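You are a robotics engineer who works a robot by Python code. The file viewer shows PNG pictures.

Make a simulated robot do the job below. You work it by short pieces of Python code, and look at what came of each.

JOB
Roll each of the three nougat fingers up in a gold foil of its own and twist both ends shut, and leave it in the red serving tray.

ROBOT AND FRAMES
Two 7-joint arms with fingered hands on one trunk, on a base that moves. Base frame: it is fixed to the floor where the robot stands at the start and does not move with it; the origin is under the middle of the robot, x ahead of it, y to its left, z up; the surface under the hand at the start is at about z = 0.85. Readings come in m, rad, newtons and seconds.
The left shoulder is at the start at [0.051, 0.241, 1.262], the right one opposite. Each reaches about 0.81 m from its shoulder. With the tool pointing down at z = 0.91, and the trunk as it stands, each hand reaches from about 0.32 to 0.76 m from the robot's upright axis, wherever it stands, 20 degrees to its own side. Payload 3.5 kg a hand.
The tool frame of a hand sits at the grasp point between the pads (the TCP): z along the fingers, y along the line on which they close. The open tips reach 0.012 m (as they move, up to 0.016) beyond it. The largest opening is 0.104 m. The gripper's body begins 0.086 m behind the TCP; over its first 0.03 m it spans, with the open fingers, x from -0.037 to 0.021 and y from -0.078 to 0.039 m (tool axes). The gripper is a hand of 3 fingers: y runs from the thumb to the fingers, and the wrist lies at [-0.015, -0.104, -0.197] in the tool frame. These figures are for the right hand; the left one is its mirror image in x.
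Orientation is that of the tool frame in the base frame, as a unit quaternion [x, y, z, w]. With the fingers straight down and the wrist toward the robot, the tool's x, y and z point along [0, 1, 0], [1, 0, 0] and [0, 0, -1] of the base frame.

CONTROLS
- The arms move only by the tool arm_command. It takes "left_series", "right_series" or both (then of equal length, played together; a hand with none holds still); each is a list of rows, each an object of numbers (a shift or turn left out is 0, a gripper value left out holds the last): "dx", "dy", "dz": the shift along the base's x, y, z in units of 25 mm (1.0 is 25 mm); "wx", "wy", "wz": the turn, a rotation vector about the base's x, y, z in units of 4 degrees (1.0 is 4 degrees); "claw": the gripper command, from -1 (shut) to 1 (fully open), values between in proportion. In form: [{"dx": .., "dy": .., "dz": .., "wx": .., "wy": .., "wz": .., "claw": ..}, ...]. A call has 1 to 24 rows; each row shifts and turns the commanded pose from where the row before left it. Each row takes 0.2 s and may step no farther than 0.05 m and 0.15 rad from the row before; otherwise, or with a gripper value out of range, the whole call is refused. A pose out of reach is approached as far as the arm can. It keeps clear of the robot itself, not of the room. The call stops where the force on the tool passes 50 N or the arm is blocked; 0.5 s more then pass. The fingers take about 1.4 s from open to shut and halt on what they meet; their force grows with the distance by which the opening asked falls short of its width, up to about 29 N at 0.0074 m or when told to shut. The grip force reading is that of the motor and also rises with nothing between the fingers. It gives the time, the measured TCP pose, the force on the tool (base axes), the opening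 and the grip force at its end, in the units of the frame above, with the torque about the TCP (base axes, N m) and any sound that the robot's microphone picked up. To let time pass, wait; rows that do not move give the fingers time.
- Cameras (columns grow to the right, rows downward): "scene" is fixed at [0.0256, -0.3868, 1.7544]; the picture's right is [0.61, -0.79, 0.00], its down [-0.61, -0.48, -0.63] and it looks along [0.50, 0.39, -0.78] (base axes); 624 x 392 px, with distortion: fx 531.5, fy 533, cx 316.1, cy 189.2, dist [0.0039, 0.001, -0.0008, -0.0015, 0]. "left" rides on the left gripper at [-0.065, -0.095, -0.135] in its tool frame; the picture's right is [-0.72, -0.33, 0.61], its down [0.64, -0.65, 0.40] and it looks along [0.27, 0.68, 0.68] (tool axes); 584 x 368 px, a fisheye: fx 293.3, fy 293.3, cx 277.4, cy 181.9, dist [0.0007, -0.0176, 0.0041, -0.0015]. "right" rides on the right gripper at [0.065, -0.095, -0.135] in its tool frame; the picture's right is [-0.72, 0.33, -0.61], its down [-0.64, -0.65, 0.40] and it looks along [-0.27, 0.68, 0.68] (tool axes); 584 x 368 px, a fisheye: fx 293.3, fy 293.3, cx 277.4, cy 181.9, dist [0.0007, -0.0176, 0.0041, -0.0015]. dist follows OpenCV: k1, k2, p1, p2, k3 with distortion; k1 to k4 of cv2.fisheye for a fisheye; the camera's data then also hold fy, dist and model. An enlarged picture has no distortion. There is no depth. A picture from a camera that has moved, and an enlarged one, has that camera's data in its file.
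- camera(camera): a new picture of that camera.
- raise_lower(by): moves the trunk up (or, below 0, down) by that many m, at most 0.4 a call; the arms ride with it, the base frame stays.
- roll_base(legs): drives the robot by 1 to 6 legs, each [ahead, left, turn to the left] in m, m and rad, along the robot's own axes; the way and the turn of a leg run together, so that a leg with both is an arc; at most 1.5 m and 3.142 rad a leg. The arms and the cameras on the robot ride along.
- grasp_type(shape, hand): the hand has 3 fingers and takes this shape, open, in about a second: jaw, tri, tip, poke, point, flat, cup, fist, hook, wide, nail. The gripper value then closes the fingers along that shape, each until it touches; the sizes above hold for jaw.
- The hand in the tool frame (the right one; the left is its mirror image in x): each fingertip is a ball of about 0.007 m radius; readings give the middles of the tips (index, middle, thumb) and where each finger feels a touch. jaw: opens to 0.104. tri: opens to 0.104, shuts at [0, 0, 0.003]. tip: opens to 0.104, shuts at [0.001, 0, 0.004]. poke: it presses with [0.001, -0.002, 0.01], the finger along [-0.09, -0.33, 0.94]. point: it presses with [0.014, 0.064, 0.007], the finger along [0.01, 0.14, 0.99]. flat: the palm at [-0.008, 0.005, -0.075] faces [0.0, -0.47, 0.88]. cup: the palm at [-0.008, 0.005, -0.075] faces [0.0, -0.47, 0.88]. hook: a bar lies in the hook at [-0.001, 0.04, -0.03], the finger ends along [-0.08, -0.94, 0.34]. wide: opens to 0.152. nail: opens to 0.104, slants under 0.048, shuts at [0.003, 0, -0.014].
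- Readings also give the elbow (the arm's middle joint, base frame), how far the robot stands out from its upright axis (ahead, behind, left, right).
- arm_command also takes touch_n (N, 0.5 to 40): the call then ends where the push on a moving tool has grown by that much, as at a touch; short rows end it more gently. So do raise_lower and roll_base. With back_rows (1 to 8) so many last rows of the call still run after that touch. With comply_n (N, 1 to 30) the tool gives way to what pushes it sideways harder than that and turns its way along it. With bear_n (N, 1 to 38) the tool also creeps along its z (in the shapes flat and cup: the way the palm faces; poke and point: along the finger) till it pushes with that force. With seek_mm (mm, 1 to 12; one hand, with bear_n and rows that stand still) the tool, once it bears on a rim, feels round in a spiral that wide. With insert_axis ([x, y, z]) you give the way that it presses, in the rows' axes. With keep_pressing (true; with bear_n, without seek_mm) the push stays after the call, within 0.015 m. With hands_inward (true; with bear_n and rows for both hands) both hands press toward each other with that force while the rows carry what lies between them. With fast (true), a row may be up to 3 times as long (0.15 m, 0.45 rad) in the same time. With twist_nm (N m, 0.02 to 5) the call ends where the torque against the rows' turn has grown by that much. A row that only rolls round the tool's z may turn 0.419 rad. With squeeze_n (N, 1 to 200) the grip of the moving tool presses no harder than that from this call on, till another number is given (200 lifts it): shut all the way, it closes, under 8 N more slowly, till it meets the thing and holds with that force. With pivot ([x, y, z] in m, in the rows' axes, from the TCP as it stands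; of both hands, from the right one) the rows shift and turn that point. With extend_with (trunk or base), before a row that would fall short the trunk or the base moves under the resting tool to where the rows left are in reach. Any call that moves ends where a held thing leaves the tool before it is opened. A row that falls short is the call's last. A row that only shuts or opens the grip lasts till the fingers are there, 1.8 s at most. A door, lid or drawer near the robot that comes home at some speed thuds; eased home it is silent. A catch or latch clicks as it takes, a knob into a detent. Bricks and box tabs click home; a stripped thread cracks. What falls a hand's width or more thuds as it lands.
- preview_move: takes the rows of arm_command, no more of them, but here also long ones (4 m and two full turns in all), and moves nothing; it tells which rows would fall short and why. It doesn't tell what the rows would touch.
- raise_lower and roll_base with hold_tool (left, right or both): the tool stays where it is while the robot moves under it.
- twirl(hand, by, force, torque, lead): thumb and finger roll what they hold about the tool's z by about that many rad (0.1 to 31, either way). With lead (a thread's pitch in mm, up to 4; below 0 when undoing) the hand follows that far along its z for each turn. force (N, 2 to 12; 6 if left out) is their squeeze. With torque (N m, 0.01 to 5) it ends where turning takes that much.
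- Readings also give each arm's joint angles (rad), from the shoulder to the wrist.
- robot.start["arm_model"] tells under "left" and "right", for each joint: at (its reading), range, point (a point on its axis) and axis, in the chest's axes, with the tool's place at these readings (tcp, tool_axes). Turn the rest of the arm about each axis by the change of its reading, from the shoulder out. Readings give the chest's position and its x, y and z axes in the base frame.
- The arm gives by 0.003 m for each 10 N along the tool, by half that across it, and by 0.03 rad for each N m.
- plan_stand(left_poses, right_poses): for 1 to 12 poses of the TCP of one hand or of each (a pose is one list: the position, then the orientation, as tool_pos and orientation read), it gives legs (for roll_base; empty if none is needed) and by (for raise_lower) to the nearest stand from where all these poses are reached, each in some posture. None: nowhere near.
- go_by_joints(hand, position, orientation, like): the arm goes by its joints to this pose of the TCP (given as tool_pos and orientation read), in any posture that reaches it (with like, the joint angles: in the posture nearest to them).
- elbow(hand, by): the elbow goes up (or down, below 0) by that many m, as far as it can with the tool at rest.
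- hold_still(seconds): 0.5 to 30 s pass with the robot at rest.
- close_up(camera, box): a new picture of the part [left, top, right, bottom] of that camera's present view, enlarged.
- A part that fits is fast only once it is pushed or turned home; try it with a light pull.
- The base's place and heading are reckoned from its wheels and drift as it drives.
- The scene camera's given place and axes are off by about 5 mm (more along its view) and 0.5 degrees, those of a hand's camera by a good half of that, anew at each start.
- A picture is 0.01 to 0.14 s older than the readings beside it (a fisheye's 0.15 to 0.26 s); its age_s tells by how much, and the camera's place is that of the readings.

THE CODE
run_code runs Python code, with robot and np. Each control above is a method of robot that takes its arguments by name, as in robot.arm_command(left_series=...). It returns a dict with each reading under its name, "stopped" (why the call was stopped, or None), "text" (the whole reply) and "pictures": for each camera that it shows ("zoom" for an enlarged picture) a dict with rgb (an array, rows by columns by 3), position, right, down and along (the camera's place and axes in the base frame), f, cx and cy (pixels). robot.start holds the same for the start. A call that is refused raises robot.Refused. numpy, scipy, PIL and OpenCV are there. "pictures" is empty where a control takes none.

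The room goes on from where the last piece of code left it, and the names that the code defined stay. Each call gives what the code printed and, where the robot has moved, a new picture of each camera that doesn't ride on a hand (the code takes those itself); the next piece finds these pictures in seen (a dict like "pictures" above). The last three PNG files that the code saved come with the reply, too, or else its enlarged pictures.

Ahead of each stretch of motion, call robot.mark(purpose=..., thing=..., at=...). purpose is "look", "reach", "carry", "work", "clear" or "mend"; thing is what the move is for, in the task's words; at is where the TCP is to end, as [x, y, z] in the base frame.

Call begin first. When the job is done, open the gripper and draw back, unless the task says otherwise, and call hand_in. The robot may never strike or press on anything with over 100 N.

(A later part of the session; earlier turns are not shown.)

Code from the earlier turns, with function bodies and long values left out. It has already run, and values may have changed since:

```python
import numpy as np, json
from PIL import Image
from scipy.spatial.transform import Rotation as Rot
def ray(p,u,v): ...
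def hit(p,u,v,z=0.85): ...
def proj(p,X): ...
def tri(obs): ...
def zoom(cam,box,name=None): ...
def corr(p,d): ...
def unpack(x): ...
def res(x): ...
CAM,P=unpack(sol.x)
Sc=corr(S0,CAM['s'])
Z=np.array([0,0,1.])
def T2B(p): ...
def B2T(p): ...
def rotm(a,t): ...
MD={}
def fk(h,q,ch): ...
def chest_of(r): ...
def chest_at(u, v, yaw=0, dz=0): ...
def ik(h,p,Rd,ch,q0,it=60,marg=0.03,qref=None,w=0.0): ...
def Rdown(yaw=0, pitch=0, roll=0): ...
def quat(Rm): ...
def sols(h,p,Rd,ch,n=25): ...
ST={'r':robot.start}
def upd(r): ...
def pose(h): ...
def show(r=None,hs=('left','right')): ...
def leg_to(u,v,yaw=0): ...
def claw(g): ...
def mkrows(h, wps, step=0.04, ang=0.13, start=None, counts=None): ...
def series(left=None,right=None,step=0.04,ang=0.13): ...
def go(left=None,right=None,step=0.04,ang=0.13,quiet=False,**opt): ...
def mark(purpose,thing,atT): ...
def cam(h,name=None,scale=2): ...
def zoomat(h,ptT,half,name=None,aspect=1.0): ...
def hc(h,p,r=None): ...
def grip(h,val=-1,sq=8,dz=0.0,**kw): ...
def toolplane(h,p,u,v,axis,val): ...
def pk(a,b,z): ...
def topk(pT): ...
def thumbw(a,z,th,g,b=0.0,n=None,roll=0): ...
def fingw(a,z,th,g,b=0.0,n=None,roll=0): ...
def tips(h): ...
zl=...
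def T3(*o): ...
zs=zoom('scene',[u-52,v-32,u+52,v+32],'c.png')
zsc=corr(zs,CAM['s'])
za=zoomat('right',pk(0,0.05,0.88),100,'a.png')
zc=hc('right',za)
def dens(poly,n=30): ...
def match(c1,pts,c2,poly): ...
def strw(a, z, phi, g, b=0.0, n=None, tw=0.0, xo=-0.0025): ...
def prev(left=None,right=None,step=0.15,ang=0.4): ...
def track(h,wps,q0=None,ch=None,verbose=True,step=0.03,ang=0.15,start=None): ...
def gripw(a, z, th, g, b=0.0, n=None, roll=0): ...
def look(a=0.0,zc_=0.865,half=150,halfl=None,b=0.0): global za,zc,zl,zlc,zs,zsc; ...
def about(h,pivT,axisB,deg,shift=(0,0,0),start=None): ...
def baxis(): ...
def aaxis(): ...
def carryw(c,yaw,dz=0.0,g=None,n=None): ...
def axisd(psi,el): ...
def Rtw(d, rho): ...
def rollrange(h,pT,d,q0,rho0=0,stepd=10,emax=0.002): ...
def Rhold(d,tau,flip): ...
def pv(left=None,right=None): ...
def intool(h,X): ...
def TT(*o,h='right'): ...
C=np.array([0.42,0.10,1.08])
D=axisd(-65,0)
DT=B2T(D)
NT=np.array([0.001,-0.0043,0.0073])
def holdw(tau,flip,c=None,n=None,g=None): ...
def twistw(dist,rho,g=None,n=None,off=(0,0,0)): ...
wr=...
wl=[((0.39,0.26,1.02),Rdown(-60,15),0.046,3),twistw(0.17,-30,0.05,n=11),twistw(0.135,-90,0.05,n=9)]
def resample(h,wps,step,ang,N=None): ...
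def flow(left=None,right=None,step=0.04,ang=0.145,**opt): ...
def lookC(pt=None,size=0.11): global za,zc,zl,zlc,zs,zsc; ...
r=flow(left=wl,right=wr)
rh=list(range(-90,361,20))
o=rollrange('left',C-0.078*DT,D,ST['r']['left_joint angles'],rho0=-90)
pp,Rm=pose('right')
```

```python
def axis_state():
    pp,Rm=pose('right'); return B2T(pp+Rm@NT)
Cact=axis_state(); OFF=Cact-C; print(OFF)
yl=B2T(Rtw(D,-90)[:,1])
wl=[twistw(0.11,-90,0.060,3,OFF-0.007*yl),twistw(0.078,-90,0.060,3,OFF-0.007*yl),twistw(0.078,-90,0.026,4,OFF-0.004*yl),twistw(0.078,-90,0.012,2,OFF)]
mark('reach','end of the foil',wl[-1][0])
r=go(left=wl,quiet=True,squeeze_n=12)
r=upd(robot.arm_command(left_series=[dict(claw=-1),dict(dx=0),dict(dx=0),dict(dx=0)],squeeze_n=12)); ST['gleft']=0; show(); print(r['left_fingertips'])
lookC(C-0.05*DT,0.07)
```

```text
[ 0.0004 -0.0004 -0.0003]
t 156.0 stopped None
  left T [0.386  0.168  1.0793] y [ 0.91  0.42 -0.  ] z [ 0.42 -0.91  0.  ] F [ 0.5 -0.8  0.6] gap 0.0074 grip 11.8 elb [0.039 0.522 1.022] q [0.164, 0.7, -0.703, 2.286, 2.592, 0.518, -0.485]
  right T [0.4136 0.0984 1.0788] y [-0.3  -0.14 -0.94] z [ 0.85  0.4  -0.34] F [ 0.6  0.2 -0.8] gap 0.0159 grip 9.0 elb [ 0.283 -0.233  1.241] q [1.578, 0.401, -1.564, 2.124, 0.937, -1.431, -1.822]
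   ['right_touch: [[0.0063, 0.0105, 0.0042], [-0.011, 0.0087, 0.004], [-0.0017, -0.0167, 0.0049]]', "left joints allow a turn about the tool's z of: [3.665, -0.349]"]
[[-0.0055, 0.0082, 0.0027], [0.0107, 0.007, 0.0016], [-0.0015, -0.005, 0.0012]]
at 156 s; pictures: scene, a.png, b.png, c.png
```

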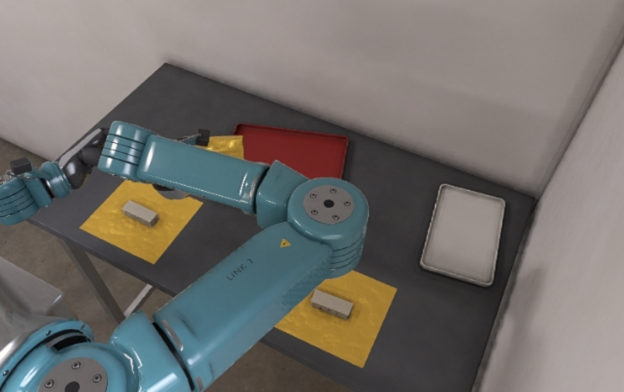

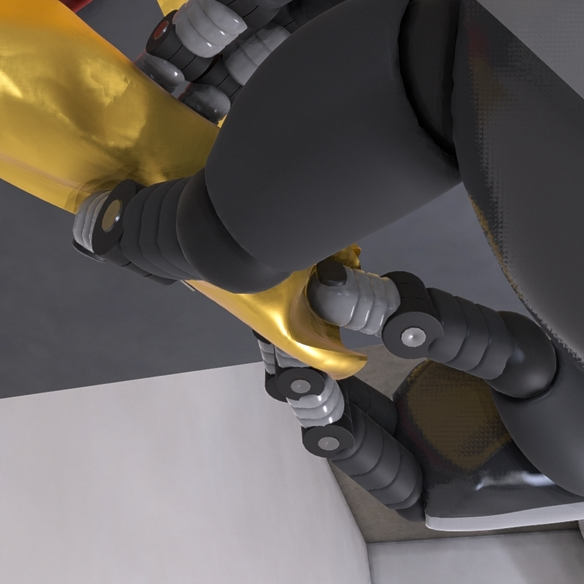

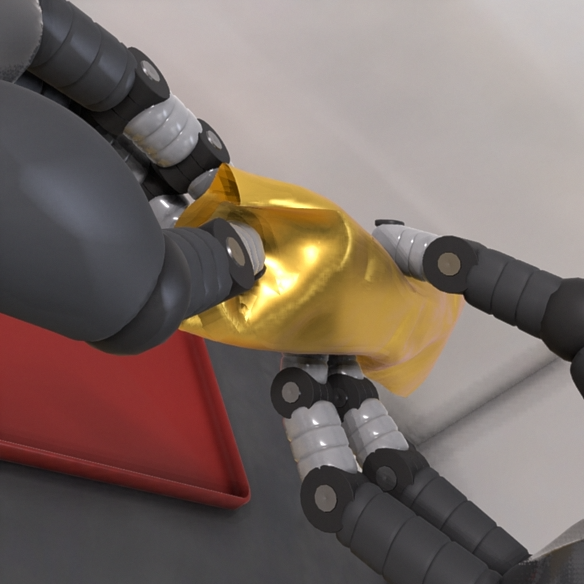

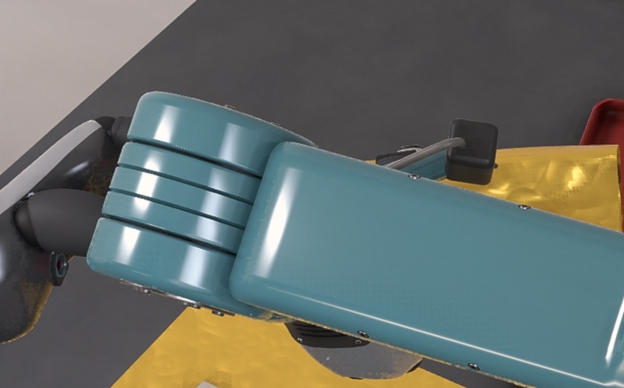

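```python
TW=dict(rho=-90.0,dist=0.078)
def tw_wps(rho1,dist1,per=8.0):
    n=int(np.ceil(abs(rho1-TW['rho'])/per))
    return [twistw(TW['dist']+(dist1-TW['dist'])*i/n,TW['rho']+(rho1-TW['rho'])*i/n,None,1,OFF) for i in range(1,n+1)]
def twist(rho1,dist1,per=8.0,still=3,**opt):
    w=tw_wps(rho1,dist1,per); w+= [(None,None,None,still)] if still else []
    r=go(left=w,quiet=True,**opt); TW.update(rho=rho1,dist=dist1); tstate(); return r
def tstate():
    r=ST['r']; pp,Rm=pose('left'); y=Rm[:,1]; rho=np.degrees(np.arctan2(y@np.cross(D,Z),y@Z)); rho+=360*round((TW['rho']-rho)/360)
    rel=B2T(pp)-axis_state()
    print('t',r['time'],r['stopped'],'rho %.0f dist %.4f lateral %.4f'%(rho,-rel@DT,np.linalg.norm(rel-DT*(rel@DT))),'pull L %.1f R %.1f'%(np.array(r['left_ft_force'])@D,-np.array(r['right_ft_force'])@D),'M %.3f %.3f'%(np.array(r['left_moment'])@D,np.array(r['right_moment'])@D),'gap',r['left_finger_gap'],r['left_grip_force'],'q',r['left_joint angles'])
    print('   ',[l for l in r['text'].split('\n') if 'mean' in l or 'sound' in l or 'touch' in l or 'allow' in l or 'hear' in l])
mark('work','end of the foil',twistw(0.065,360)[0])
r=twist(0,0.075); print(r['text']); lookC(C-0.05*DT,0.07)
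```

```text
t 159.1 None rho 0 dist 0.0744 lateral 0.0011 pull L 1.2 R 2.0 M -0.034 -0.022 gap 0.0026 12.1 q [0.131, 0.058, -0.017, 1.669, 2.286, -1.115, -1.747]
    ['left_mean force: [0.8, -0.88, -0.37]', 'right_mean force: [-0.88, 0.7, -0.61]', 'right_touch: [[0.0059, 0.0098, 0.0038], [-0.011, 0.0089, 0.0041], [-0.0014, -0.0161, 0.0049]]', "left joints allow a turn about the tool's z of: [2.094, -1.92]"]
time: 159.1
left_tool_pos: [0.3526, 0.2354, 1.0799]
left_orientation: [0.672, 0.215, 0.216, 0.675]
left_ft_force: [0.1, -1.4, 0.0]
left_mean force: [0.8, -0.88, -0.37]
left_moment: [-0.03, 0.02, 0.04]
left_finger_gap: 0.0026
left_grip_force: 12.1
left_shape: jaw
left_fingertips: [[-0.0052, 0.0074, 0.004], [0.0114, 0.005, 0.002], [-0.0006, -0.0037, 0.0018]]
left_joint angles: [0.131, 0.058, -0.017, 1.669, 2.286, -1.115, -1.747]
left_elbow: [-0.025, 0.3597, 0.9624]
right_tool_pos: [0.3891, 0.1713, 1.0788]
right_orientation: [0.727, -0.374, 0.264, -0.512]
right_ft_force: [-0.8, 1.9, -0.9]
right_mean force: [-0.88, 0.7, -0.61]
right_moment: [-0.01, 0.02, 0.0]
right_finger_gap: 0.0159
right_grip_force: 9.4
right_shape: jaw
right_fingertips: [[0.0057, 0.0165, 0.0044], [-0.0104, 0.0152, 0.0046], [-0.0012, -0.025, 0.0038]]
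right_touch: [[0.0059, 0.0098, 0.0038], [-0.011, 0.0089, 0.0041], [-0.0014, -0.0161, 0.0049]]
right_joint angles: [1.58, 0.401, -1.562, 2.126, 0.937, -1.433, -1.822]
right_elbow: [0.3233, -0.1772, 1.2428]
left joints allow a turn about the tool's z of: [2.094, -1.92]
trunk travel left (down, up): [-0.358, 0.396]
robot x, y, heading: [-0.0754, 0.0868, 0.179]
stands out: [0.491, 0.24, 0.311, 0.385]
chest position: [-0.0414, 0.0943, 1.264]
chest axes: [[0.9804, 0.1775, -0.0856], [-0.1782, 0.984, 0.0], [0.0842, 0.0153, 0.9963]]
at 159 s; pictures: scene, a.png, b.png, c.png
```

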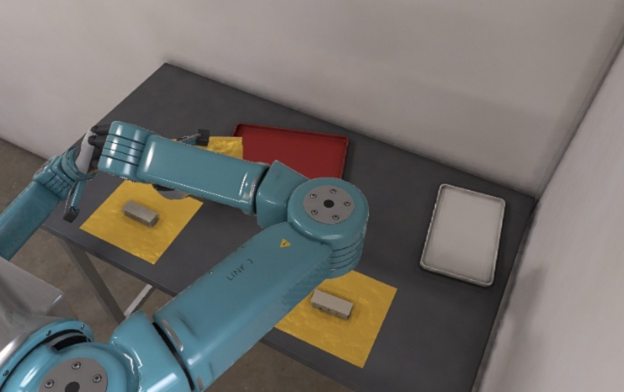

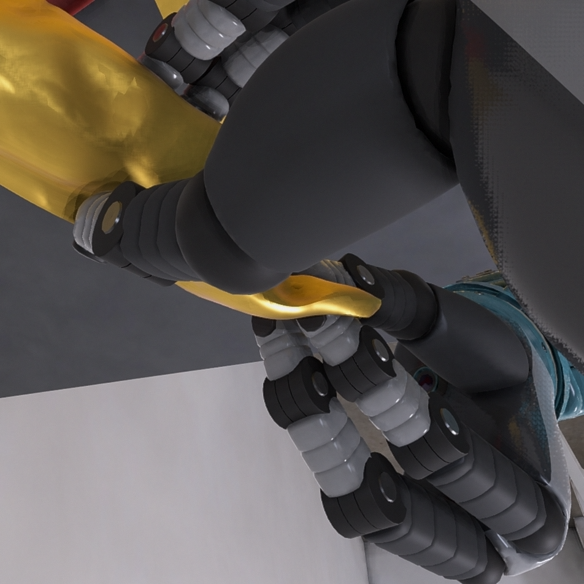

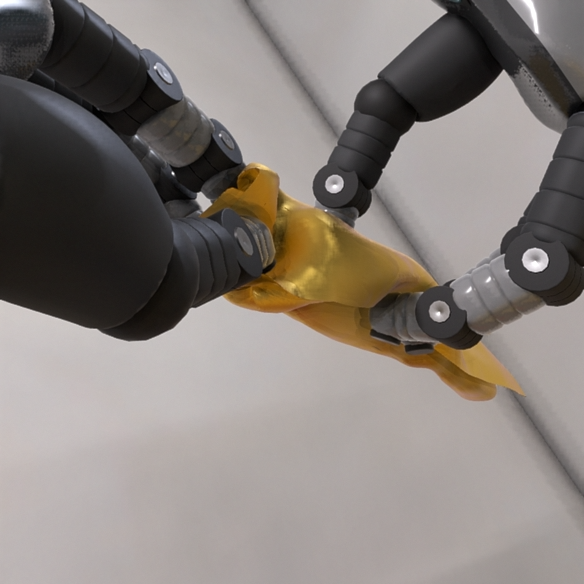

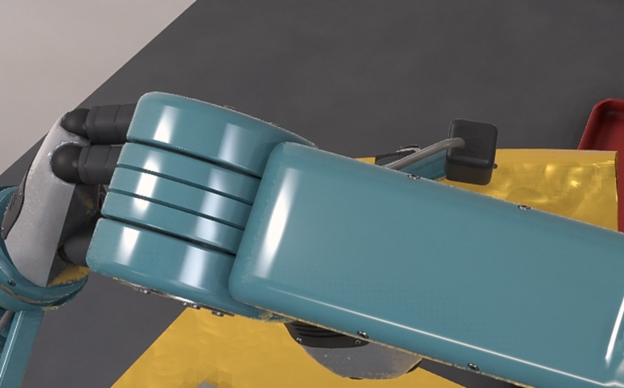

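```python
print(pv(left=[twistw(0.07,x,None,None,OFF) for x in range(15,361,15)]))
r=twist(90,0.0695); lookC(C-0.05*DT,0.07)
print(pv(left=[twistw(0.066,x,None,None,OFF) for x in range(105,361,15)]))
```

```text
left hand would fall short: row 9, 10, 11, 12, 13, 14, 15, 16, 17, 18, 19, 20, 21 (row 9: joint 7 at its end (1 is at the shoulder); short by 0.001 m and 0.175 rad; another posture of the arm reaches the last pose; with extend_with the robot looks for a place from which the rows are in reach)
t 162.2 None rho 90 dist 0.0691 lateral 0.0028 pull L 1.0 R 0.5 M -0.008 -0.008 gap 0.0026 12.5 q [0.496, 0.307, -0.171, 1.63, 1.948, -1.58, -2.735]
    ['left_mean force: [1.0, -0.99, 0.35]', 'right_mean force: [-0.75, 0.78, -0.45]', 'right_touch: [[0.0058, 0.009, 0.0045], [-0.011, 0.0087, 0.0038], [-0.0019, -0.0173, 0.0051]]', "left joints allow a turn about the tool's z of: [0.524, -3.316]"]
left hand would fall short: row 3, 4, 5, 6, 7, 8, 9, 10, 11, 12 (row 3: joint 7 at its end (1 is at the shoulder); short by 0.002 m and 0.14 rad; another posture of the arm reaches the last pose; with extend_with the robot looks for a place from which the rows are in reach)
at 162 s; pictures: scene, a.png, b.png, c.png
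```

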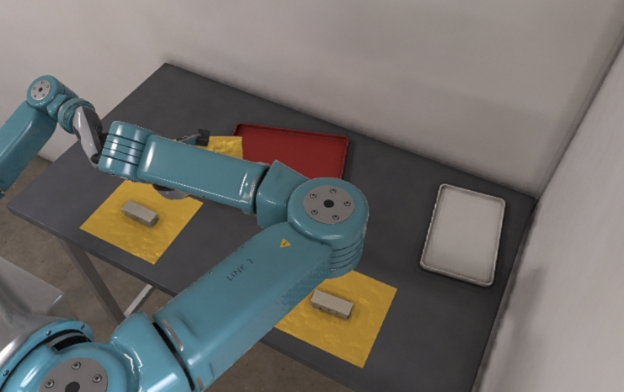

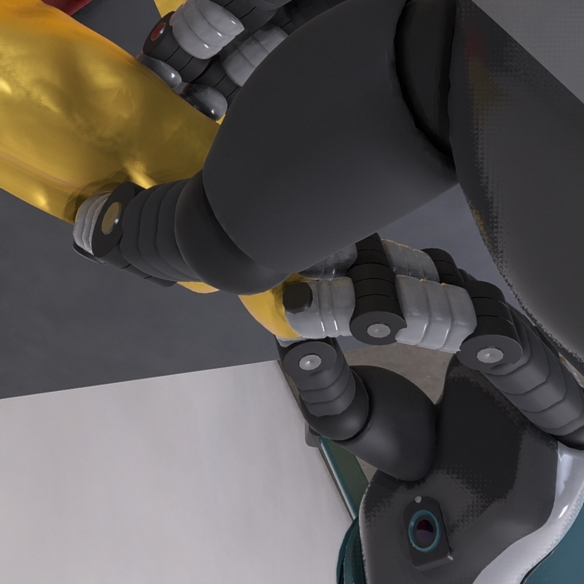

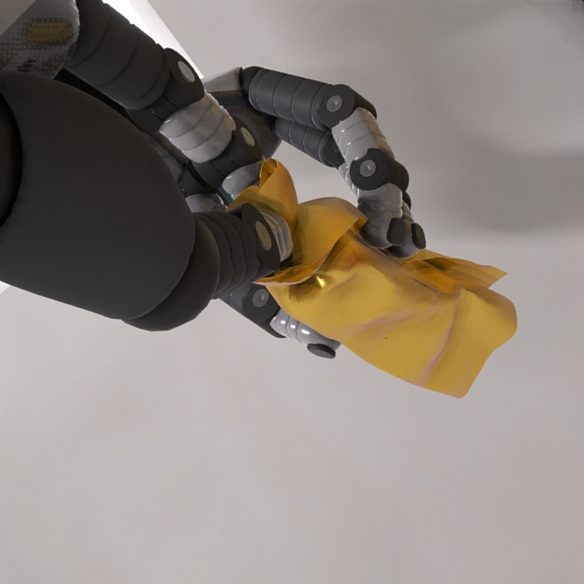

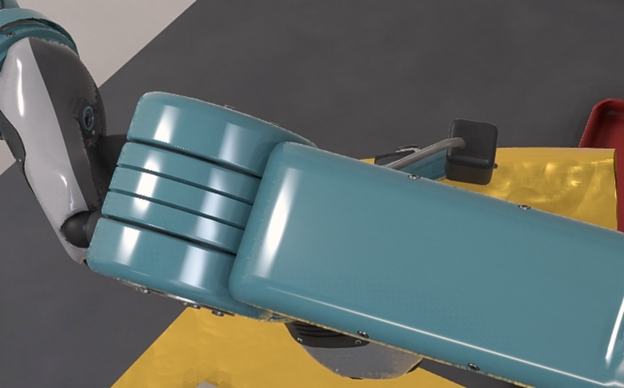

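```python
CH=chest_of(ST['r'])
def selfmotion(h,p,Rd,q0,ch,nmax=120,ds=0.08):
    out=[]
    for s in(1,-1):
        q=np.array(q0,float); prevn=None; lst=[]
        for i in range(nmax):
            pp,RR,pts,axs=fk(h,q,ch); J=np.r_[np.cross(axs,pp-pts).T,0.3*axs.T]; n=np.linalg.svd(J)[2][-1]
            if prevn is None: n=n*np.sign(n[2])*s
            elif n@prevn<0: n=-n
            prevn=n; q2=q+ds*n
            if (q2<MD[h]['rg'][:,0]+.02).any() or (q2>MD[h]['rg'][:,1]-.02).any(): break
            q,e,pts=ik(h,p,Rd,ch,q2,it=8,marg=0.01); lst.append((q.copy(),B2T(pts[3])))
        out=lst[::-1]+out if s==-1 else out+lst
    return out
w=twistw(0.069,90,None,None,OFF)
sm=selfmotion('left',T2B(w[0]),w[1],ST['r']['left_joint angles'],CH)
for q_,e_ in sm[::4]:
    o=rollrange('left',w[0],D,q_,rho0=90); print(q_.round(2),e_.round(3),(min(o),max(o)) if o else None)
```

```text
[ 0.68  0.66 -0.67  1.62  2.37 -1.23 -2.97] [0.155 0.512 1.069] (-110, 120)
[ 0.59  0.55 -0.48  1.62  2.22 -1.34 -2.87] [0.147 0.487 1.044] (-110, 120)
[ 0.53  0.42 -0.3   1.62  2.07 -1.47 -2.79] [0.142 0.455 1.022] (-110, 120)
[ 0.49  0.23 -0.09  1.62  1.88 -1.66 -2.71] [0.139 0.406 1.003] (-110, 120)
[ 0.49  0.07  0.08  1.62  1.74 -1.83 -2.66] [0.141 0.363 0.997] (-210, 120)
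at 162 s; pictures: none, as the robot has not moved
```

```python
def greedy(h,pT,d,q0,rhos,w=0.05,qref=None):
    q=np.array(q0,float); out=[]; p=T2B(pT); mid=MD[h]['rg'].mean(1) if qref is None else qref
    for rho in rhos:
        q,e,pts=ik(h,p,Rtw(d,rho),CH,q,it=25)
        out.append((rho,q.copy(),e,B2T(pts[3])))
    return out
qg=np.array(ST['r']['left_joint angles']); qg[4]-=np.pi; qg[5]*=-1; qg[6]+=np.pi
for Cx,psi,el in [((0.42,0.10,1.08),-65,0),((0.42,0.08,1.08),-80,0),((0.40,0.06,1.08),-90,0),((0.40,0.06,1.10),-75,15)]:
    d=axisd(psi,el); pT=np.array(Cx)-0.072*B2T(d)
    q1,e,_=ik('left',T2B(pT),Rtw(d,90),CH,qg,it=100); print(Cx,psi,el,e.round(3))
    a=greedy('left',pT,d,q1,range(90,-140,-5))[::-1]+greedy('left',pT,d,q1,range(95,420,5))
    for rho,q_,e,eb in a:
        if rho%45==0: print('  ',rho,q_.round(2),round(e,3),eb.round(2))
```

```text
(0.42, 0.1, 1.08) -65 0 0.0
   -135 [ 0.3   0.63 -0.55  2.4   0.41 -1.02  2.59] 0.0 [0.07 0.51 1.02]
   -90 [ 0.07  0.56 -0.56  2.28 -0.33 -0.46  2.33] 0.0 [0.02 0.49 1.  ]
   -45 [-0.06  0.21 -0.24  1.97 -0.73  0.39  1.91] 0.0 [-0.02  0.4   0.96]
   0 [ 0.14  0.13 -0.1   1.67 -0.76  1.05  1.34] 0.0 [0.04 0.38 0.96]
   45 [ 0.37  0.21 -0.11  1.52 -0.91  1.44  0.85] 0.0 [0.11 0.4  0.99]
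   90 [ 0.5   0.31 -0.16  1.63 -1.18  1.59  0.41] 0.0 [0.14 0.43 1.01]
   135 [ 0.52  0.41 -0.23  1.92 -1.55  1.55  0.04] 0.0 [0.14 0.46 1.02]
   180 [ 0.44  0.51 -0.34  2.24 -2.05  1.39 -0.28] 0.0 [0.12 0.48 1.02]
   225 [ 0.26  0.57 -0.49  2.4  -2.71  1.05 -0.63] 0.0 [0.07 0.49 1.01]
   270 [-0.09  0.25 -0.31  2.28 -2.83  0.46 -1.67] 0.0 [-0.03  0.41  0.97]
   315 [ 0.06  0.48 -0.49  1.97 -2.83 -0.32 -2.14] 0.0 [0.01 0.47 0.99]
   360 [ 0.46  0.69 -0.88  1.67 -2.83 -0.89 -2.61] 0.0 [0.1  0.52 1.04]
   405 [ 1.1   0.8  -1.49  1.46 -2.83 -1.19 -2.97] 0.046 [0.19 0.54 1.14]
(0.42, 0.08, 1.08) -80 0 0.0
   -135 [ 1.02  0.98 -1.27  2.19  0.66 -0.5   2.79] 0.0 [0.16 0.58 1.16]
   -90 [ 0.44  0.8  -0.84  2.1  -0.33 -0.23  2.68] 0.0 [0.09 0.54 1.06]
   -45 [ 0.17  0.33 -0.33  1.77 -0.66  0.57  2.06] 0.0 [0.05 0.43 0.98]
   0 [ 0.39  0.18 -0.21  1.37 -0.68  1.26  1.41] 0.0 [0.11 0.39 0.99]
   45 [ 0.65  0.18 -0.24  1.12 -0.84  1.71  0.82] 0.0 [0.18 0.39 1.02]
   90 [ 0.76  0.24 -0.29  1.22 -1.12  1.84  0.27] 0.0 [0.2  0.4  1.05]
   135 [ 0.73  0.34 -0.33  1.58 -1.44  1.75 -0.19] 0.0 [0.19 0.43 1.05]
   180 [ 0.59  0.44 -0.34  1.96 -1.83  1.5  -0.61] 0.0 [0.15 0.46 1.03]
   225 [ 0.35  0.5  -0.37  2.19 -2.25  1.04 -1.09] 0.0 [0.09 0.47 1.01]
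   270 [ 0.21  0.58 -0.51  2.1  -2.44  0.29 -1.68] 0.0 [0.05 0.49 1.01]
   315 [ 0.42  0.67 -0.82  1.77 -2.72 -0.52 -1.94] 0.0 [0.1  0.51 1.03]
   360 [ 0.77  0.63 -1.15  1.37 -2.83 -1.14 -2.38] 0.0 [0.17 0.5  1.07]
   405 [ 1.21  0.56 -1.65  1.1  -2.83 -1.53 -2.97] 0.007 [0.24 0.48 1.14]
(0.4, 0.06, 1.08) -90 0 0.0
   -135 [ 1.55  0.93 -1.87  2.09  0.63 -0.19  2.97] 0.0 [0.2  0.57 1.23]
   -90 [ 0.61  0.83 -0.99  2.02 -0.41 -0.05  2.86] 0.0 [0.12 0.55 1.08]
   -45 [ 0.28  0.36 -0.43  1.67 -0.61  0.69  2.11] 0.0 [0.08 0.44 0.99]
   0 [ 0.5   0.18 -0.32  1.23 -0.63  1.38  1.44] 0.0 [0.14 0.39 1.  ]
   45 [ 0.78  0.13 -0.34  0.91 -0.8   1.85  0.79] 0.0 [0.21 0.37 1.05]
   90 [ 0.89  0.18 -0.39  1.02 -1.09  1.98  0.18] 0.0 [0.23 0.38 1.07]
   135 [ 0.83  0.28 -0.41  1.42 -1.4   1.85 -0.3 ] 0.0 [0.22 0.41 1.07]
   180 [ 0.67  0.39 -0.39  1.85 -1.74  1.57 -0.75] 0.0 [0.17 0.44 1.04]
   225 [ 0.41  0.44 -0.37  2.09 -2.06  1.11 -1.31] 0.0 [0.11 0.46 1.01]
   270 [ 0.25  0.51 -0.46  2.02 -1.81  0.43 -2.29] 0.0 [0.07 0.48 1.  ]
   315 [ 0.85  0.76 -1.37  1.67 -2.37 -0.75 -2.06] 0.0 [0.17 0.53 1.09]
   360 [ 0.94  0.56 -1.37  1.23 -2.77 -1.3  -2.31] 0.0 [0.21 0.48 1.09]
   405 [ 1.26  0.41 -1.72  0.91 -2.83 -1.71 -2.92] 0.0 [0.26 0.43 1.15]
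(0.4, 0.06, 1.1) -75 15 0.0
   -135 [ 0.34  0.7  -0.72  2.24  0.48 -0.51  2.61] 0.0 [0.08 0.52 1.03]
   -90 [ 0.04  0.4  -0.53  2.07 -0.18 -0.03  2.23] 0.0 [0.01 0.44 0.98]
   -45 [ 0.05  0.1  -0.32  1.7  -0.42  0.71  1.71] 0.0 [0.01 0.36 0.96]
   0 [ 0.28  0.03 -0.22  1.33 -0.53  1.33  1.16] 0.0 [0.08 0.34 0.97]
   45 [ 0.5   0.08 -0.2   1.18 -0.75  1.69  0.61] 0.0 [0.14 0.36 1.  ]
   90 [ 0.56  0.16 -0.21  1.36 -1.07  1.74  0.11] 0.0 [0.16 0.38 1.01]
   135 [ 0.49  0.25 -0.21  1.73 -1.44  1.59 -0.3 ] 0.0 [0.14 0.41 1.  ]
   180 [ 0.32  0.31 -0.24  2.09 -1.89  1.31 -0.69] 0.0 [0.09 0.43 0.99]
   225 [ 0.08  0.29 -0.32  2.24 -2.34  0.82 -1.19] 0.0 [0.02 0.42 0.97]
   270 [ 0.03  0.37 -0.51  2.07 -2.55  0.04 -1.7 ] 0.0 [0.01 0.44 0.98]
   315 [ 0.21  0.39 -0.68  1.7  -2.83 -0.69 -2.  ] 0.0 [0.05 0.44 0.98]
   360 [ 0.58  0.45 -1.    1.33 -2.83 -1.27 -2.54] 0.0 [0.14 0.45 1.02]
   405 [ 1.03  0.43 -1.42  0.97 -2.83 -1.65 -2.97] 0.053 [0.23 0.44 1.1 ]
at 162 s; pictures: none, as the robot has not moved
```

```python
r=twist(116,0.068,still=0)
mark('clear','end of the foil',twistw(0.10,116)[0])
r=go(left=[twistw(0.068,116,0.045,4,OFF),twistw(0.108,90,0.055,4,OFF)],quiet=True); TW.update(rho=90,dist=0.108); tstate()
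lookC(C-0.05*DT,0.06)
```

```text
t 163.3 None rho 116 dist 0.0673 lateral 0.0024 pull L 1.4 R 0.6 M -0.020 0.016 gap 0.0025 12.4 q [0.529, 0.356, -0.208, 1.763, 1.756, -1.583, -2.962]
    ['right_touch: [[0.0063, 0.009, 0.0038], -, [-0.0013, -0.0164, 0.0048]]', "left joints allow a turn about the tool's z of: [0.0, -3.84]"]
t 165.4 None rho 90 dist 0.1086 lateral 0.0017 pull L -0.2 R 0.3 M 0.019 0.011 gap 0.0545 0.1 q [0.442, 0.374, -0.101, 1.679, 2.018, -1.628, -2.723]
    ['right_touch: [[0.0057, 0.0094, 0.0043], -, [-0.0017, -0.017, 0.0045]]', "left joints allow a turn about the tool's z of: [0.524, -3.491]"]
at 166 s; pictures: scene, a.png, b.png, c.png
```

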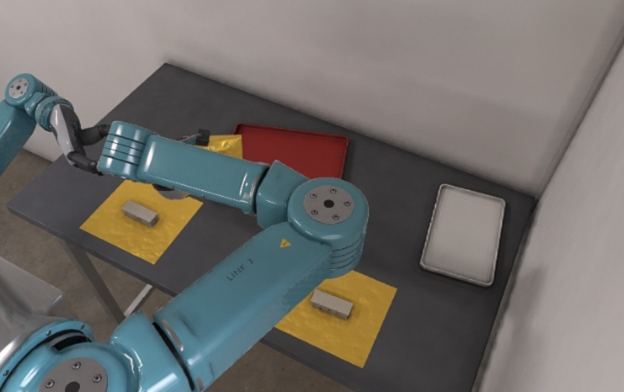

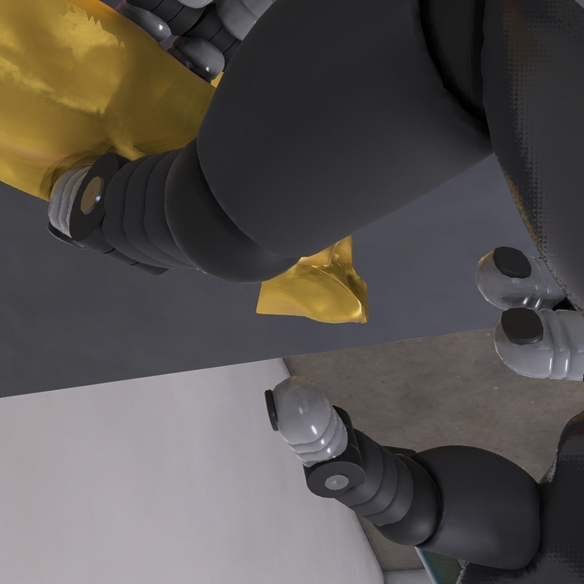

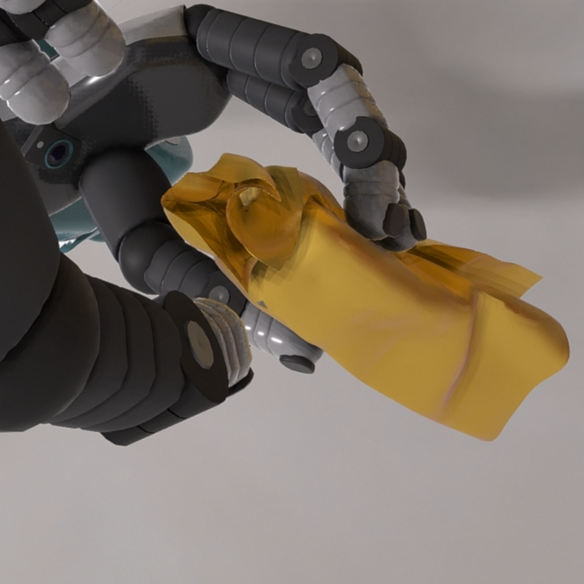

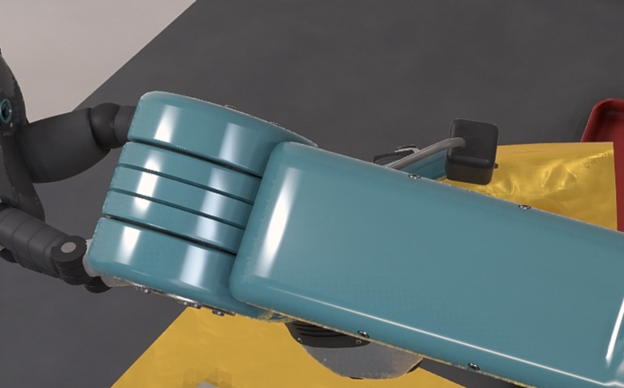

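```python
zl90,zlc90=zl,zlc; zc90=zc
mark('reach','end of the foil',twistw(0.07,-100)[0])
r=twist(0,0.108,still=0); zl0=zoomat('left',C-0.06*DT,55,'a.png'); zlc0=hc('left',zl0)
r=twist(-62,0.108,still=0); zl6=zoomat('left',C-0.06*DT,55,'b.png'); zlc6=hc('left',zl6)
```

```text
t 168.5 None rho 0 dist 0.1062 lateral 0.0029 pull L -0.2 R -0.8 M -0.002 0.006 gap 0.0545 0.1 q [0.093, 0.208, -0.063, 1.705, 2.449, -1.082, -1.803]
    ['right_touch: [[0.0053, 0.0088, 0.0035], -, [-0.0014, -0.0166, 0.0047]]', "left joints allow a turn about the tool's z of: [2.094, -1.92]"]
t 170.7 None rho -62 dist 0.1072 lateral 0.0027 pull L -0.8 R 0.2 M -0.027 -0.019 gap 0.0545 0.0 q [-0.143, 0.401, -0.271, 2.143, 2.473, -0.119, -0.958]
    ['right_touch: [[0.0064, 0.009, 0.0044], -, [-0.0024, -0.0172, 0.0039]]', "left joints allow a turn about the tool's z of: [3.142, -0.873]"]
at 171 s; pictures: scene, a.png, b.png
```

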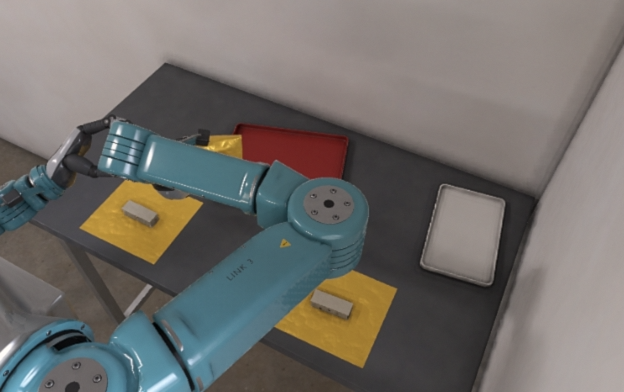

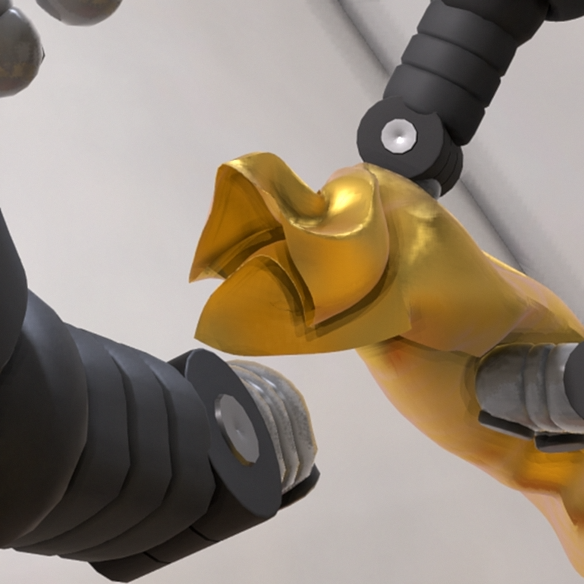

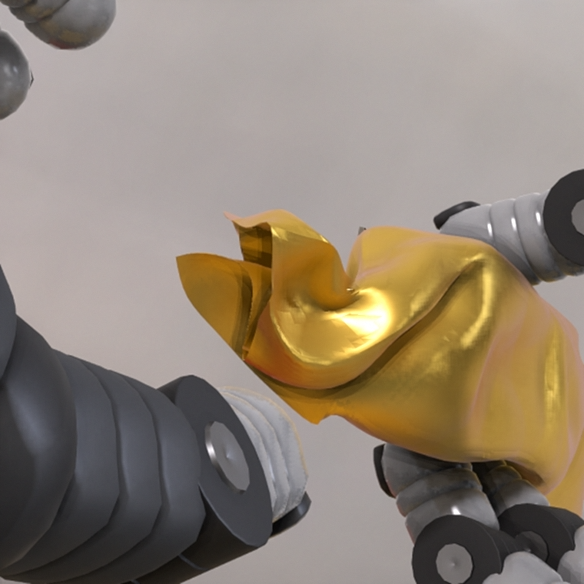

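```python
def inax(X):
    rel=X-T2B(axis_state()); up=Z; rt=np.cross(D,Z)
    x,y=rel@rt,rel@up; return 'dist %.4f  r %.4f ang %.0f  (up %.4f right %.4f)'%(-rel@D,np.hypot(x,y),np.degrees(np.arctan2(x,y)),y,x)
for n,a,b in [('P1',(190,280),(226,215)),('P2',(195,342),(177,257)),('P3',(410,328),(317,423)),('P4',(220,165),(272,228)),('P5',(314,330),(246,360)),('dent',(325,215),(352,293))]:
    X,e=tri([(zlc0,*a),(zlc6,*b)]); print(n,inax(X),e,proj(zlc90,X)[0].round(0),proj(zc90,X)[0].round(0))
# where is the grey speck? nougat corners
pp,Rm=pose('right')
for sy in(-1,1):
    for sz in(-1,1): print(sy,sz,proj(zlc6,pp+Rm@(NT+[-0.0375,sy*0.0128,sz*0.0097]))[0].round(0),proj(zlc0,pp+Rm@(NT+[-0.0375,sy*0.0128,sz*0.0097]))[0].round(0))
```

```text
P1 dist 0.0664  r 0.0095 ang -65  (up 0.0040 right -0.0086) [0.001, 0.001] [234. 294.] [284. 308.]
P2 dist 0.0679  r 0.0128 ang -114  (up -0.0053 right -0.0117) [0.0008, 0.0008] [272. 281.] [278. 285.]
P3 dist 0.0530  r 0.0208 ang 140  (up -0.0159 right 0.0135) [0.0008, 0.0008] [286. 176.] [311. 176.]
P4 dist 0.0826  r 0.0120 ang 59  (up 0.0062 right 0.0103) [0.0011, 0.0011] [151. 211.] [388. 319.]
P5 dist 0.0636  r 0.0135 ang 161  (up -0.0128 right 0.0044) [0.0011, 0.0011] [272. 204.] [312. 226.]
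dent dist 0.0593  r 0.0130 ang 76  (up 0.0032 right 0.0126) [0.0005, 0.0005] [212. 220.] [331. 252.]
-1 -1 [409. 232.] [321. 218.]
-1 1 [304. 219.] [256. 312.]
1 -1 [383. 394.] [435. 309.]
1 1 [275. 372.] [364. 411.]
at 171 s; pictures: none, as the robot has not moved
```

```python
from PIL import ImageDraw
def overlay(z,pts,name,lines=()):
    im=Image.fromarray(z['rgb']).convert('RGB'); d=ImageDraw.Draw(im)
    for X,c in pts:
        u,v=proj(z,X)[0]; d.ellipse([u-4,v-4,u+4,v+4],outline=c,width=2)
    for A,B,c in lines:
        a=proj(z,A)[0]; b=proj(z,B)[0]; d.line([*a,*b],fill=c,width=1)
    im.save(name)
def boxlines(pp,Rm,N):
    import itertools
    L=[]; cs={s:pp+Rm@(N+np.array(s)*[0.0375,0.0128,0.0097]) for s in itertools.product((-1,1),repeat=3)}
    for s in cs:
        for i in range(3):
            if s[i]<0: t=list(s); t[i]=1; L.append((cs[s],cs[tuple(t)],'blue'))
    return L
pp,Rm=pose('right'); ft=[(pp+Rm@np.array(t),'red') for t in ST['r']['right_fingertips']]
overlay(zlc6,ft,'a.png',boxlines(pp,Rm,NT)); overlay(zlc90,ft,'b.png',boxlines(pp,Rm,NT)); overlay(zlc0,ft,'c.png',boxlines(pp,Rm,NT))
```

```text
at 171 s; pictures: a.png, b.png, c.png
```

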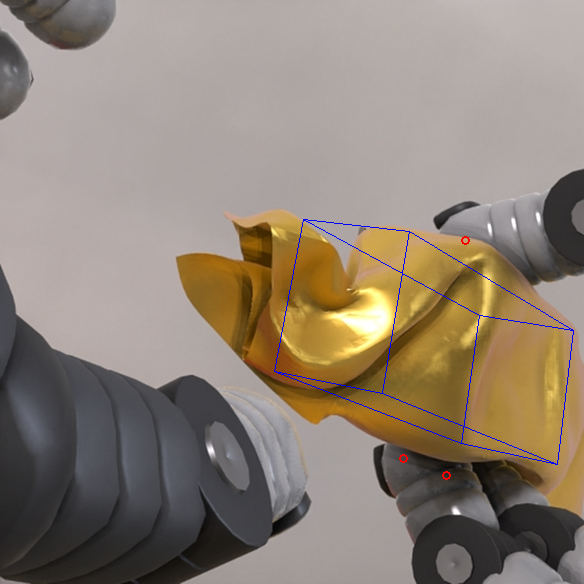

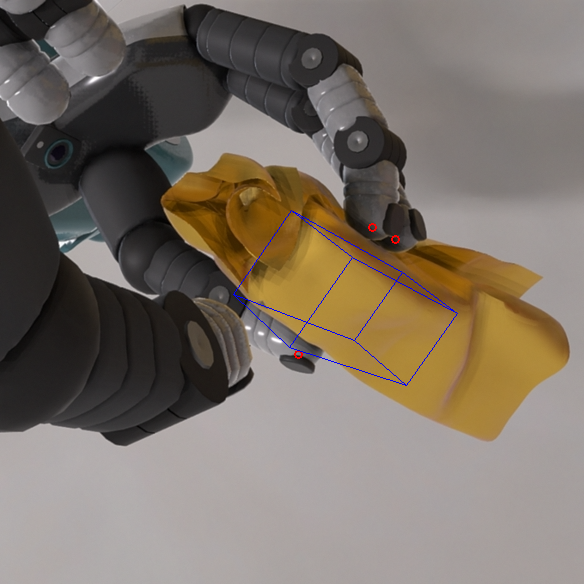

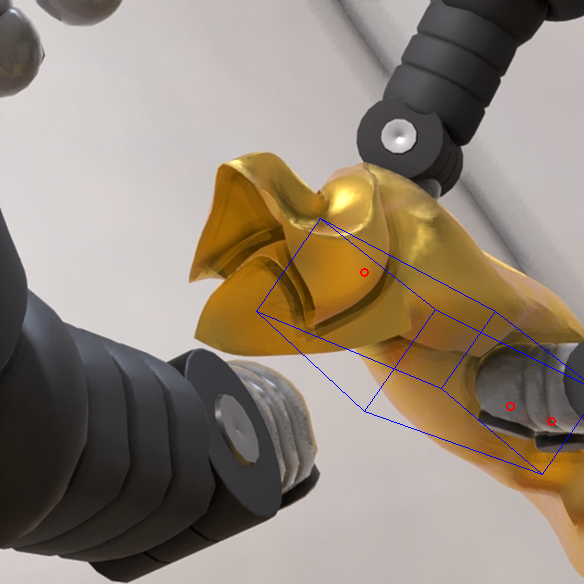

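```python
pp,Rm=pose('right')
za=zoomat('right',B2T(pp+Rm@np.array([0.02,0,0])),150,'a.png'); zc=hc('right',za)
overlay(zc,[(pp+Rm@np.array([0.0908,0.0303,0.0025]),'red'),(pp+Rm@np.array([0.0973,-0.0237,0.0023]),'red')],'a.png',boxlines(pp,Rm,NT))
zl=zoomat('left',C-0.0*DT,85,'b.png'); zlc=hc('left',zl)
overlay(zlc,[(pp+Rm@np.array([0.0908,0.0303,0.0025]),'red'),(pp+Rm@np.array([0.0973,-0.0237,0.0023]),'red')],'b.png',boxlines(pp,Rm,NT))
u,v=proj(Sc,T2B(C+0.05*DT))[0]; zs=zoom('scene',[u-52,v-32,u+52,v+32]); zsc=corr(zs,CAM['s'])
overlay(zsc,[(pp+Rm@np.array([0.0908,0.0303,0.0025]),'red'),(pp+Rm@np.array([0.0973,-0.0237,0.0023]),'red')],'c.png',boxlines(pp,Rm,NT))
```

```text
at 171 s; pictures: a.png, b.png, c.png
```

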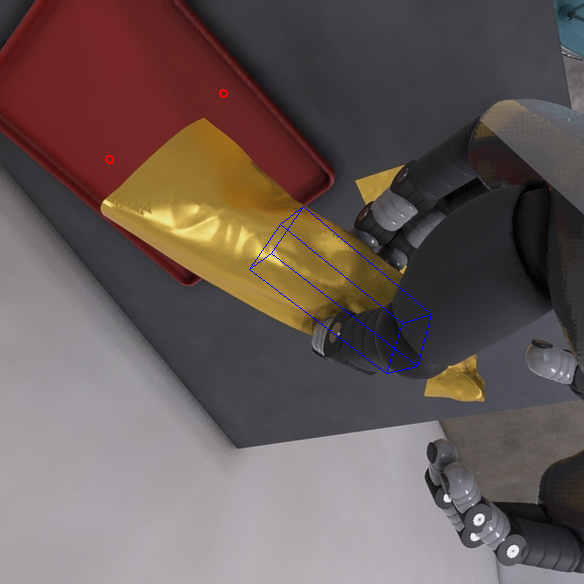

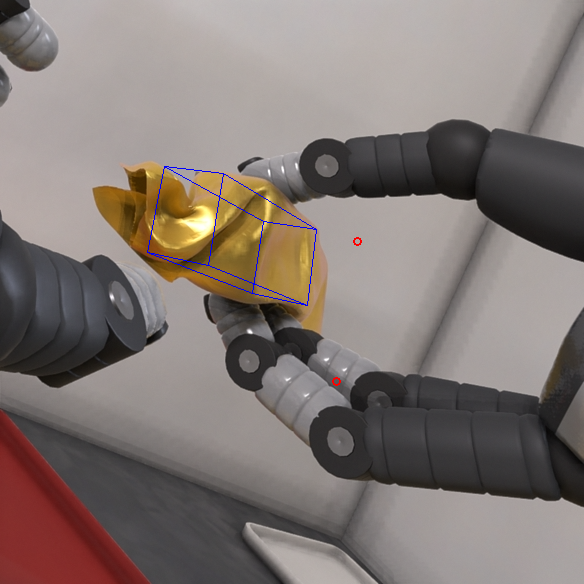

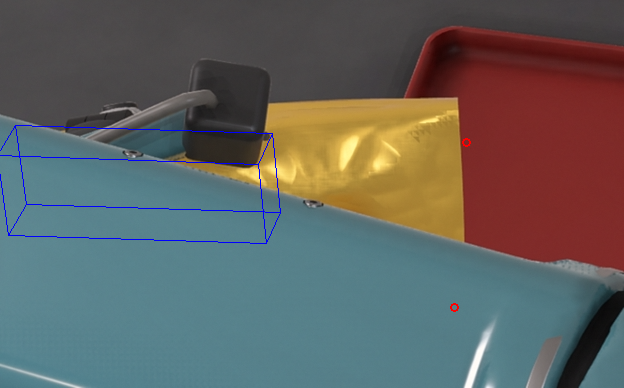

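```python
print('near bend L',TT((zc,102,205),(zsc,458,97)))
print('corner L',[toolplane('right',zc,204,119,0,x).round(4) for x in (0.085,0.09)],[toolplane('right',zc,204,119,1,y).round(4) for y in (0.026,0.03)])
for n,a,b in [('P1',(190,280),(226,215)),('P2',(195,342),(177,257)),('P3',(410,328),(317,423)),('P4',(220,165),(272,228)),('P5',(314,330),(246,360)),('dent',(325,215),(352,293))]:
    print(n,TT((zlc0,*a),(zlc6,*b)))
print('speck',[toolplane('right',zlc6,361,230,1,y).round(4) for y in (-0.015,-0.017,-0.019)])
zr=zoomat('right',C-0.07*DT,35,'a.png'); zrc=hc('right',zr)
for n,a in [('P4',(220,165)),('P2',(195,342)),('P1',(190,280))]:
    o,d=ray(zlc0,*a); print(n,[(proj(zrc,o+d*t)[0].round(0).tolist(),intool('right',o+d*t).tolist()) for t in (0.19,0.2,0.21,0.22)])
```

```text
near bend L (array([ 0.092 , -0.0283,  0.0219]), [0.0, 0.0])
corner L [array([ 0.085 , -0.0016, -0.0165]), array([0.09  , 0.0222, 0.0129])] [array([0.0908, 0.026 , 0.0175]), array([0.0916, 0.03  , 0.0225])]
P1 (array([-0.0654, -0.011 ,  0.014 ]), [0.001, 0.001])
P2 (array([-0.0669, -0.0033,  0.02  ]), [0.0008, 0.0008])
P3 (array([-0.052 ,  0.0152, -0.0001]), [0.0008, 0.0008])
P4 (array([-0.0816, -0.0068, -0.0045]), [0.0011, 0.0011])
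P5 (array([-0.0627,  0.0091,  0.0074]), [0.0011, 0.0011])
dent (array([-0.0583, -0.0031, -0.0057]), [0.0005, 0.0005])
speck [array([-0.0436, -0.015 ,  0.0022]), array([-0.0338, -0.017 ,  0.0075]), array([-0.0241, -0.019 ,  0.0128])]
P4 [([496.0, 339.0], [-0.0892, -0.0023, -0.0047]), ([430.0, 355.0], [-0.0811, -0.0082, -0.0037]), ([360.0, 371.0], [-0.073, -0.014, -0.0028]), ([285.0, 389.0], [-0.065, -0.0198, -0.0018])]
P2 [([334.0, 250.0], [-0.0859, 0.0081, 0.016]), ([262.0, 258.0], [-0.0776, 0.0028, 0.018]), ([187.0, 265.0], [-0.0694, -0.0025, 0.02]), ([109.0, 273.0], [-0.0611, -0.0078, 0.0221])]
P1 [([380.0, 295.0], [-0.0877, 0.0032, 0.01]), ([310.0, 306.0], [-0.0796, -0.0023, 0.0117]), ([236.0, 317.0], [-0.0714, -0.0079, 0.0134]), ([158.0, 330.0], [-0.0633, -0.0134, 0.0152])]
at 171 s; pictures: a.png
```

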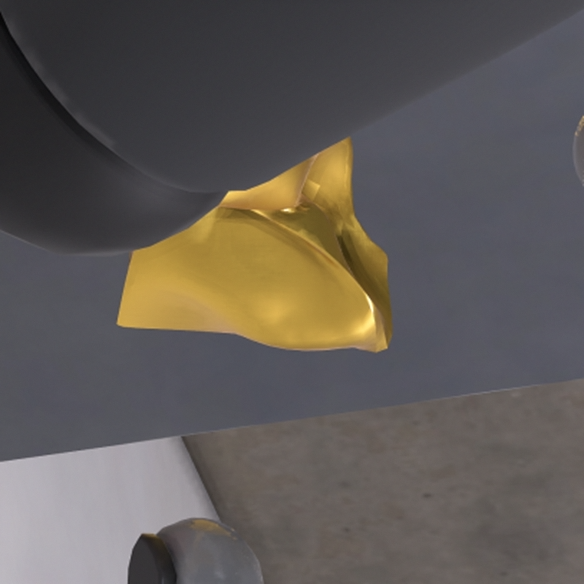

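```python
CH=chest_of(ST['r']); qn=np.array(ST['r']['left_joint angles']); pn,Rn=pose('left')
pf,Rf,_,_=fk('left',qn,CH); print('fk err',pf-pn)
def path_dev(q0,q1):
    ps=np.array([fk('left',q0+(q1-q0)*t,CH)[0] for t in np.linspace(0,1,21)]); rel=ps-ps[0]
    return (rel@D).max().round(4),np.linalg.norm(rel-np.outer(rel@D,D),axis=1).max().round(4)
for rho in(-55,-62,-70,-80):
  for dist in (0.108,0.115):
    w=twistw(dist,rho,None,None,OFF); seed=qn.copy(); seed[4]=-0.6; seed[6]=qn[4]+qn[6]+0.6; seed[5]=0.1
    q1,e,pts=ik('left',T2B(w[0]),w[1],CH,seed,it=100); print(rho,dist,q1.round(2),round(e,4),path_dev(qn,q1),B2T(pts[3]).round(2))
```

```text
fk err [-0.0003 -0.0007 -0.0003]
-55 0.108 [-0.14  0.34 -0.23  2.1  -0.65  0.25  2.05] 0.0 (np.float64(0.0001), np.float64(0.0397)) [-0.04  0.44  0.98]
-55 0.115 [-0.16  0.35 -0.21  2.1  -0.64  0.26  2.05] 0.0 (np.float64(0.0), np.float64(0.0412)) [-0.04  0.44  0.98]
-62 0.108 [-0.14  0.41 -0.28  2.15 -0.6   0.11  2.12] 0.0001 (np.float64(0.0012), np.float64(0.0244)) [-0.04  0.45  0.98]
-62 0.115 [-0.16  0.42 -0.26  2.16 -0.59  0.13  2.12] 0.0 (np.float64(0.0004), np.float64(0.0258)) [-0.04  0.46  0.99]
-70 0.108 [-0.13  0.49 -0.33  2.2  -0.54 -0.04  2.2 ] 0.0 (np.float64(0.0056), np.float64(0.017)) [-0.03  0.47  0.99]
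-70 0.115 [-0.15  0.5  -0.31  2.21 -0.53 -0.03  2.21] 0.0 (np.float64(0.003), np.float64(0.0168)) [-0.04  0.48  0.99]
-80 0.108 [-0.09  0.58 -0.4   2.27 -0.45 -0.23  2.3 ] 0.0 (np.float64(0.0155), np.float64(0.0324)) [-0.02  0.5   1.  ]
-80 0.115 [-0.11  0.59 -0.38  2.28 -0.45 -0.21  2.31] 0.0 (np.float64(0.0112), np.float64(0.0307)) [-0.03  0.5   1.01]
at 171 s; pictures: none, as the robot has not moved
```

```python
w=twistw(0.115,-68,None,None,OFF); seed=qn.copy(); seed[4]=-0.6; seed[6]=qn[4]+qn[6]+0.6; seed[5]=0.1
q1,e,pts=ik('left',T2B(w[0]),w[1],CH,seed,it=100); print(path_dev(qn,q1))
r=upd(robot.go_by_joints(hand='left',position=[float(x) for x in T2B(w[0])],orientation=quat(w[1]),like=[float(x) for x in q1])); TW.update(rho=-68,dist=0.115); tstate()
print(pv(left=[twistw(0.066,-68,None,None,OFF)]+[twistw(0.066,x,None,None,OFF) for x in list(range(-60,0,8))+list(range(0,361,30))]))
pp,Rm=pose('right'); print([intool('left',pp+Rm@np.array(x)) for x in [(-0.063,-0.013,0.015),(-0.076,-0.012,-0.003),(-0.067,-0.003,0.02),(-0.052,0.015,0),(-0.063,0.009,0.007),(-0.075,0.005,-0.008)]])
zl=zoomat('left',C-0.06*DT,55,'b.png')
```

```text
(np.float64(0.002), np.float64(0.0174))
t 174.5 None rho -68 dist 0.1150 lateral 0.0025 pull L 0.8 R -0.3 M -0.006 0.022 gap 0.0545 0.1 q [-0.152, 0.483, -0.305, 2.199, 0.627, 0.007, 1.007]
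    ['right_touch: [[0.006, 0.0092, 0.0041], -, [-0.002, -0.0168, 0.0039]]']
every row is in reach
[array([-0.0019,  0.0139,  0.051 ]), array([-0.013 , -0.0002,  0.0379]), array([0.0089, 0.011 , 0.0471]), array([ 0.009 , -0.0159,  0.062 ]), array([ 0.0093, -0.0067,  0.051 ]), array([-0.0036, -0.0152,  0.0389])]
at 175 s; pictures: scene, b.png
```

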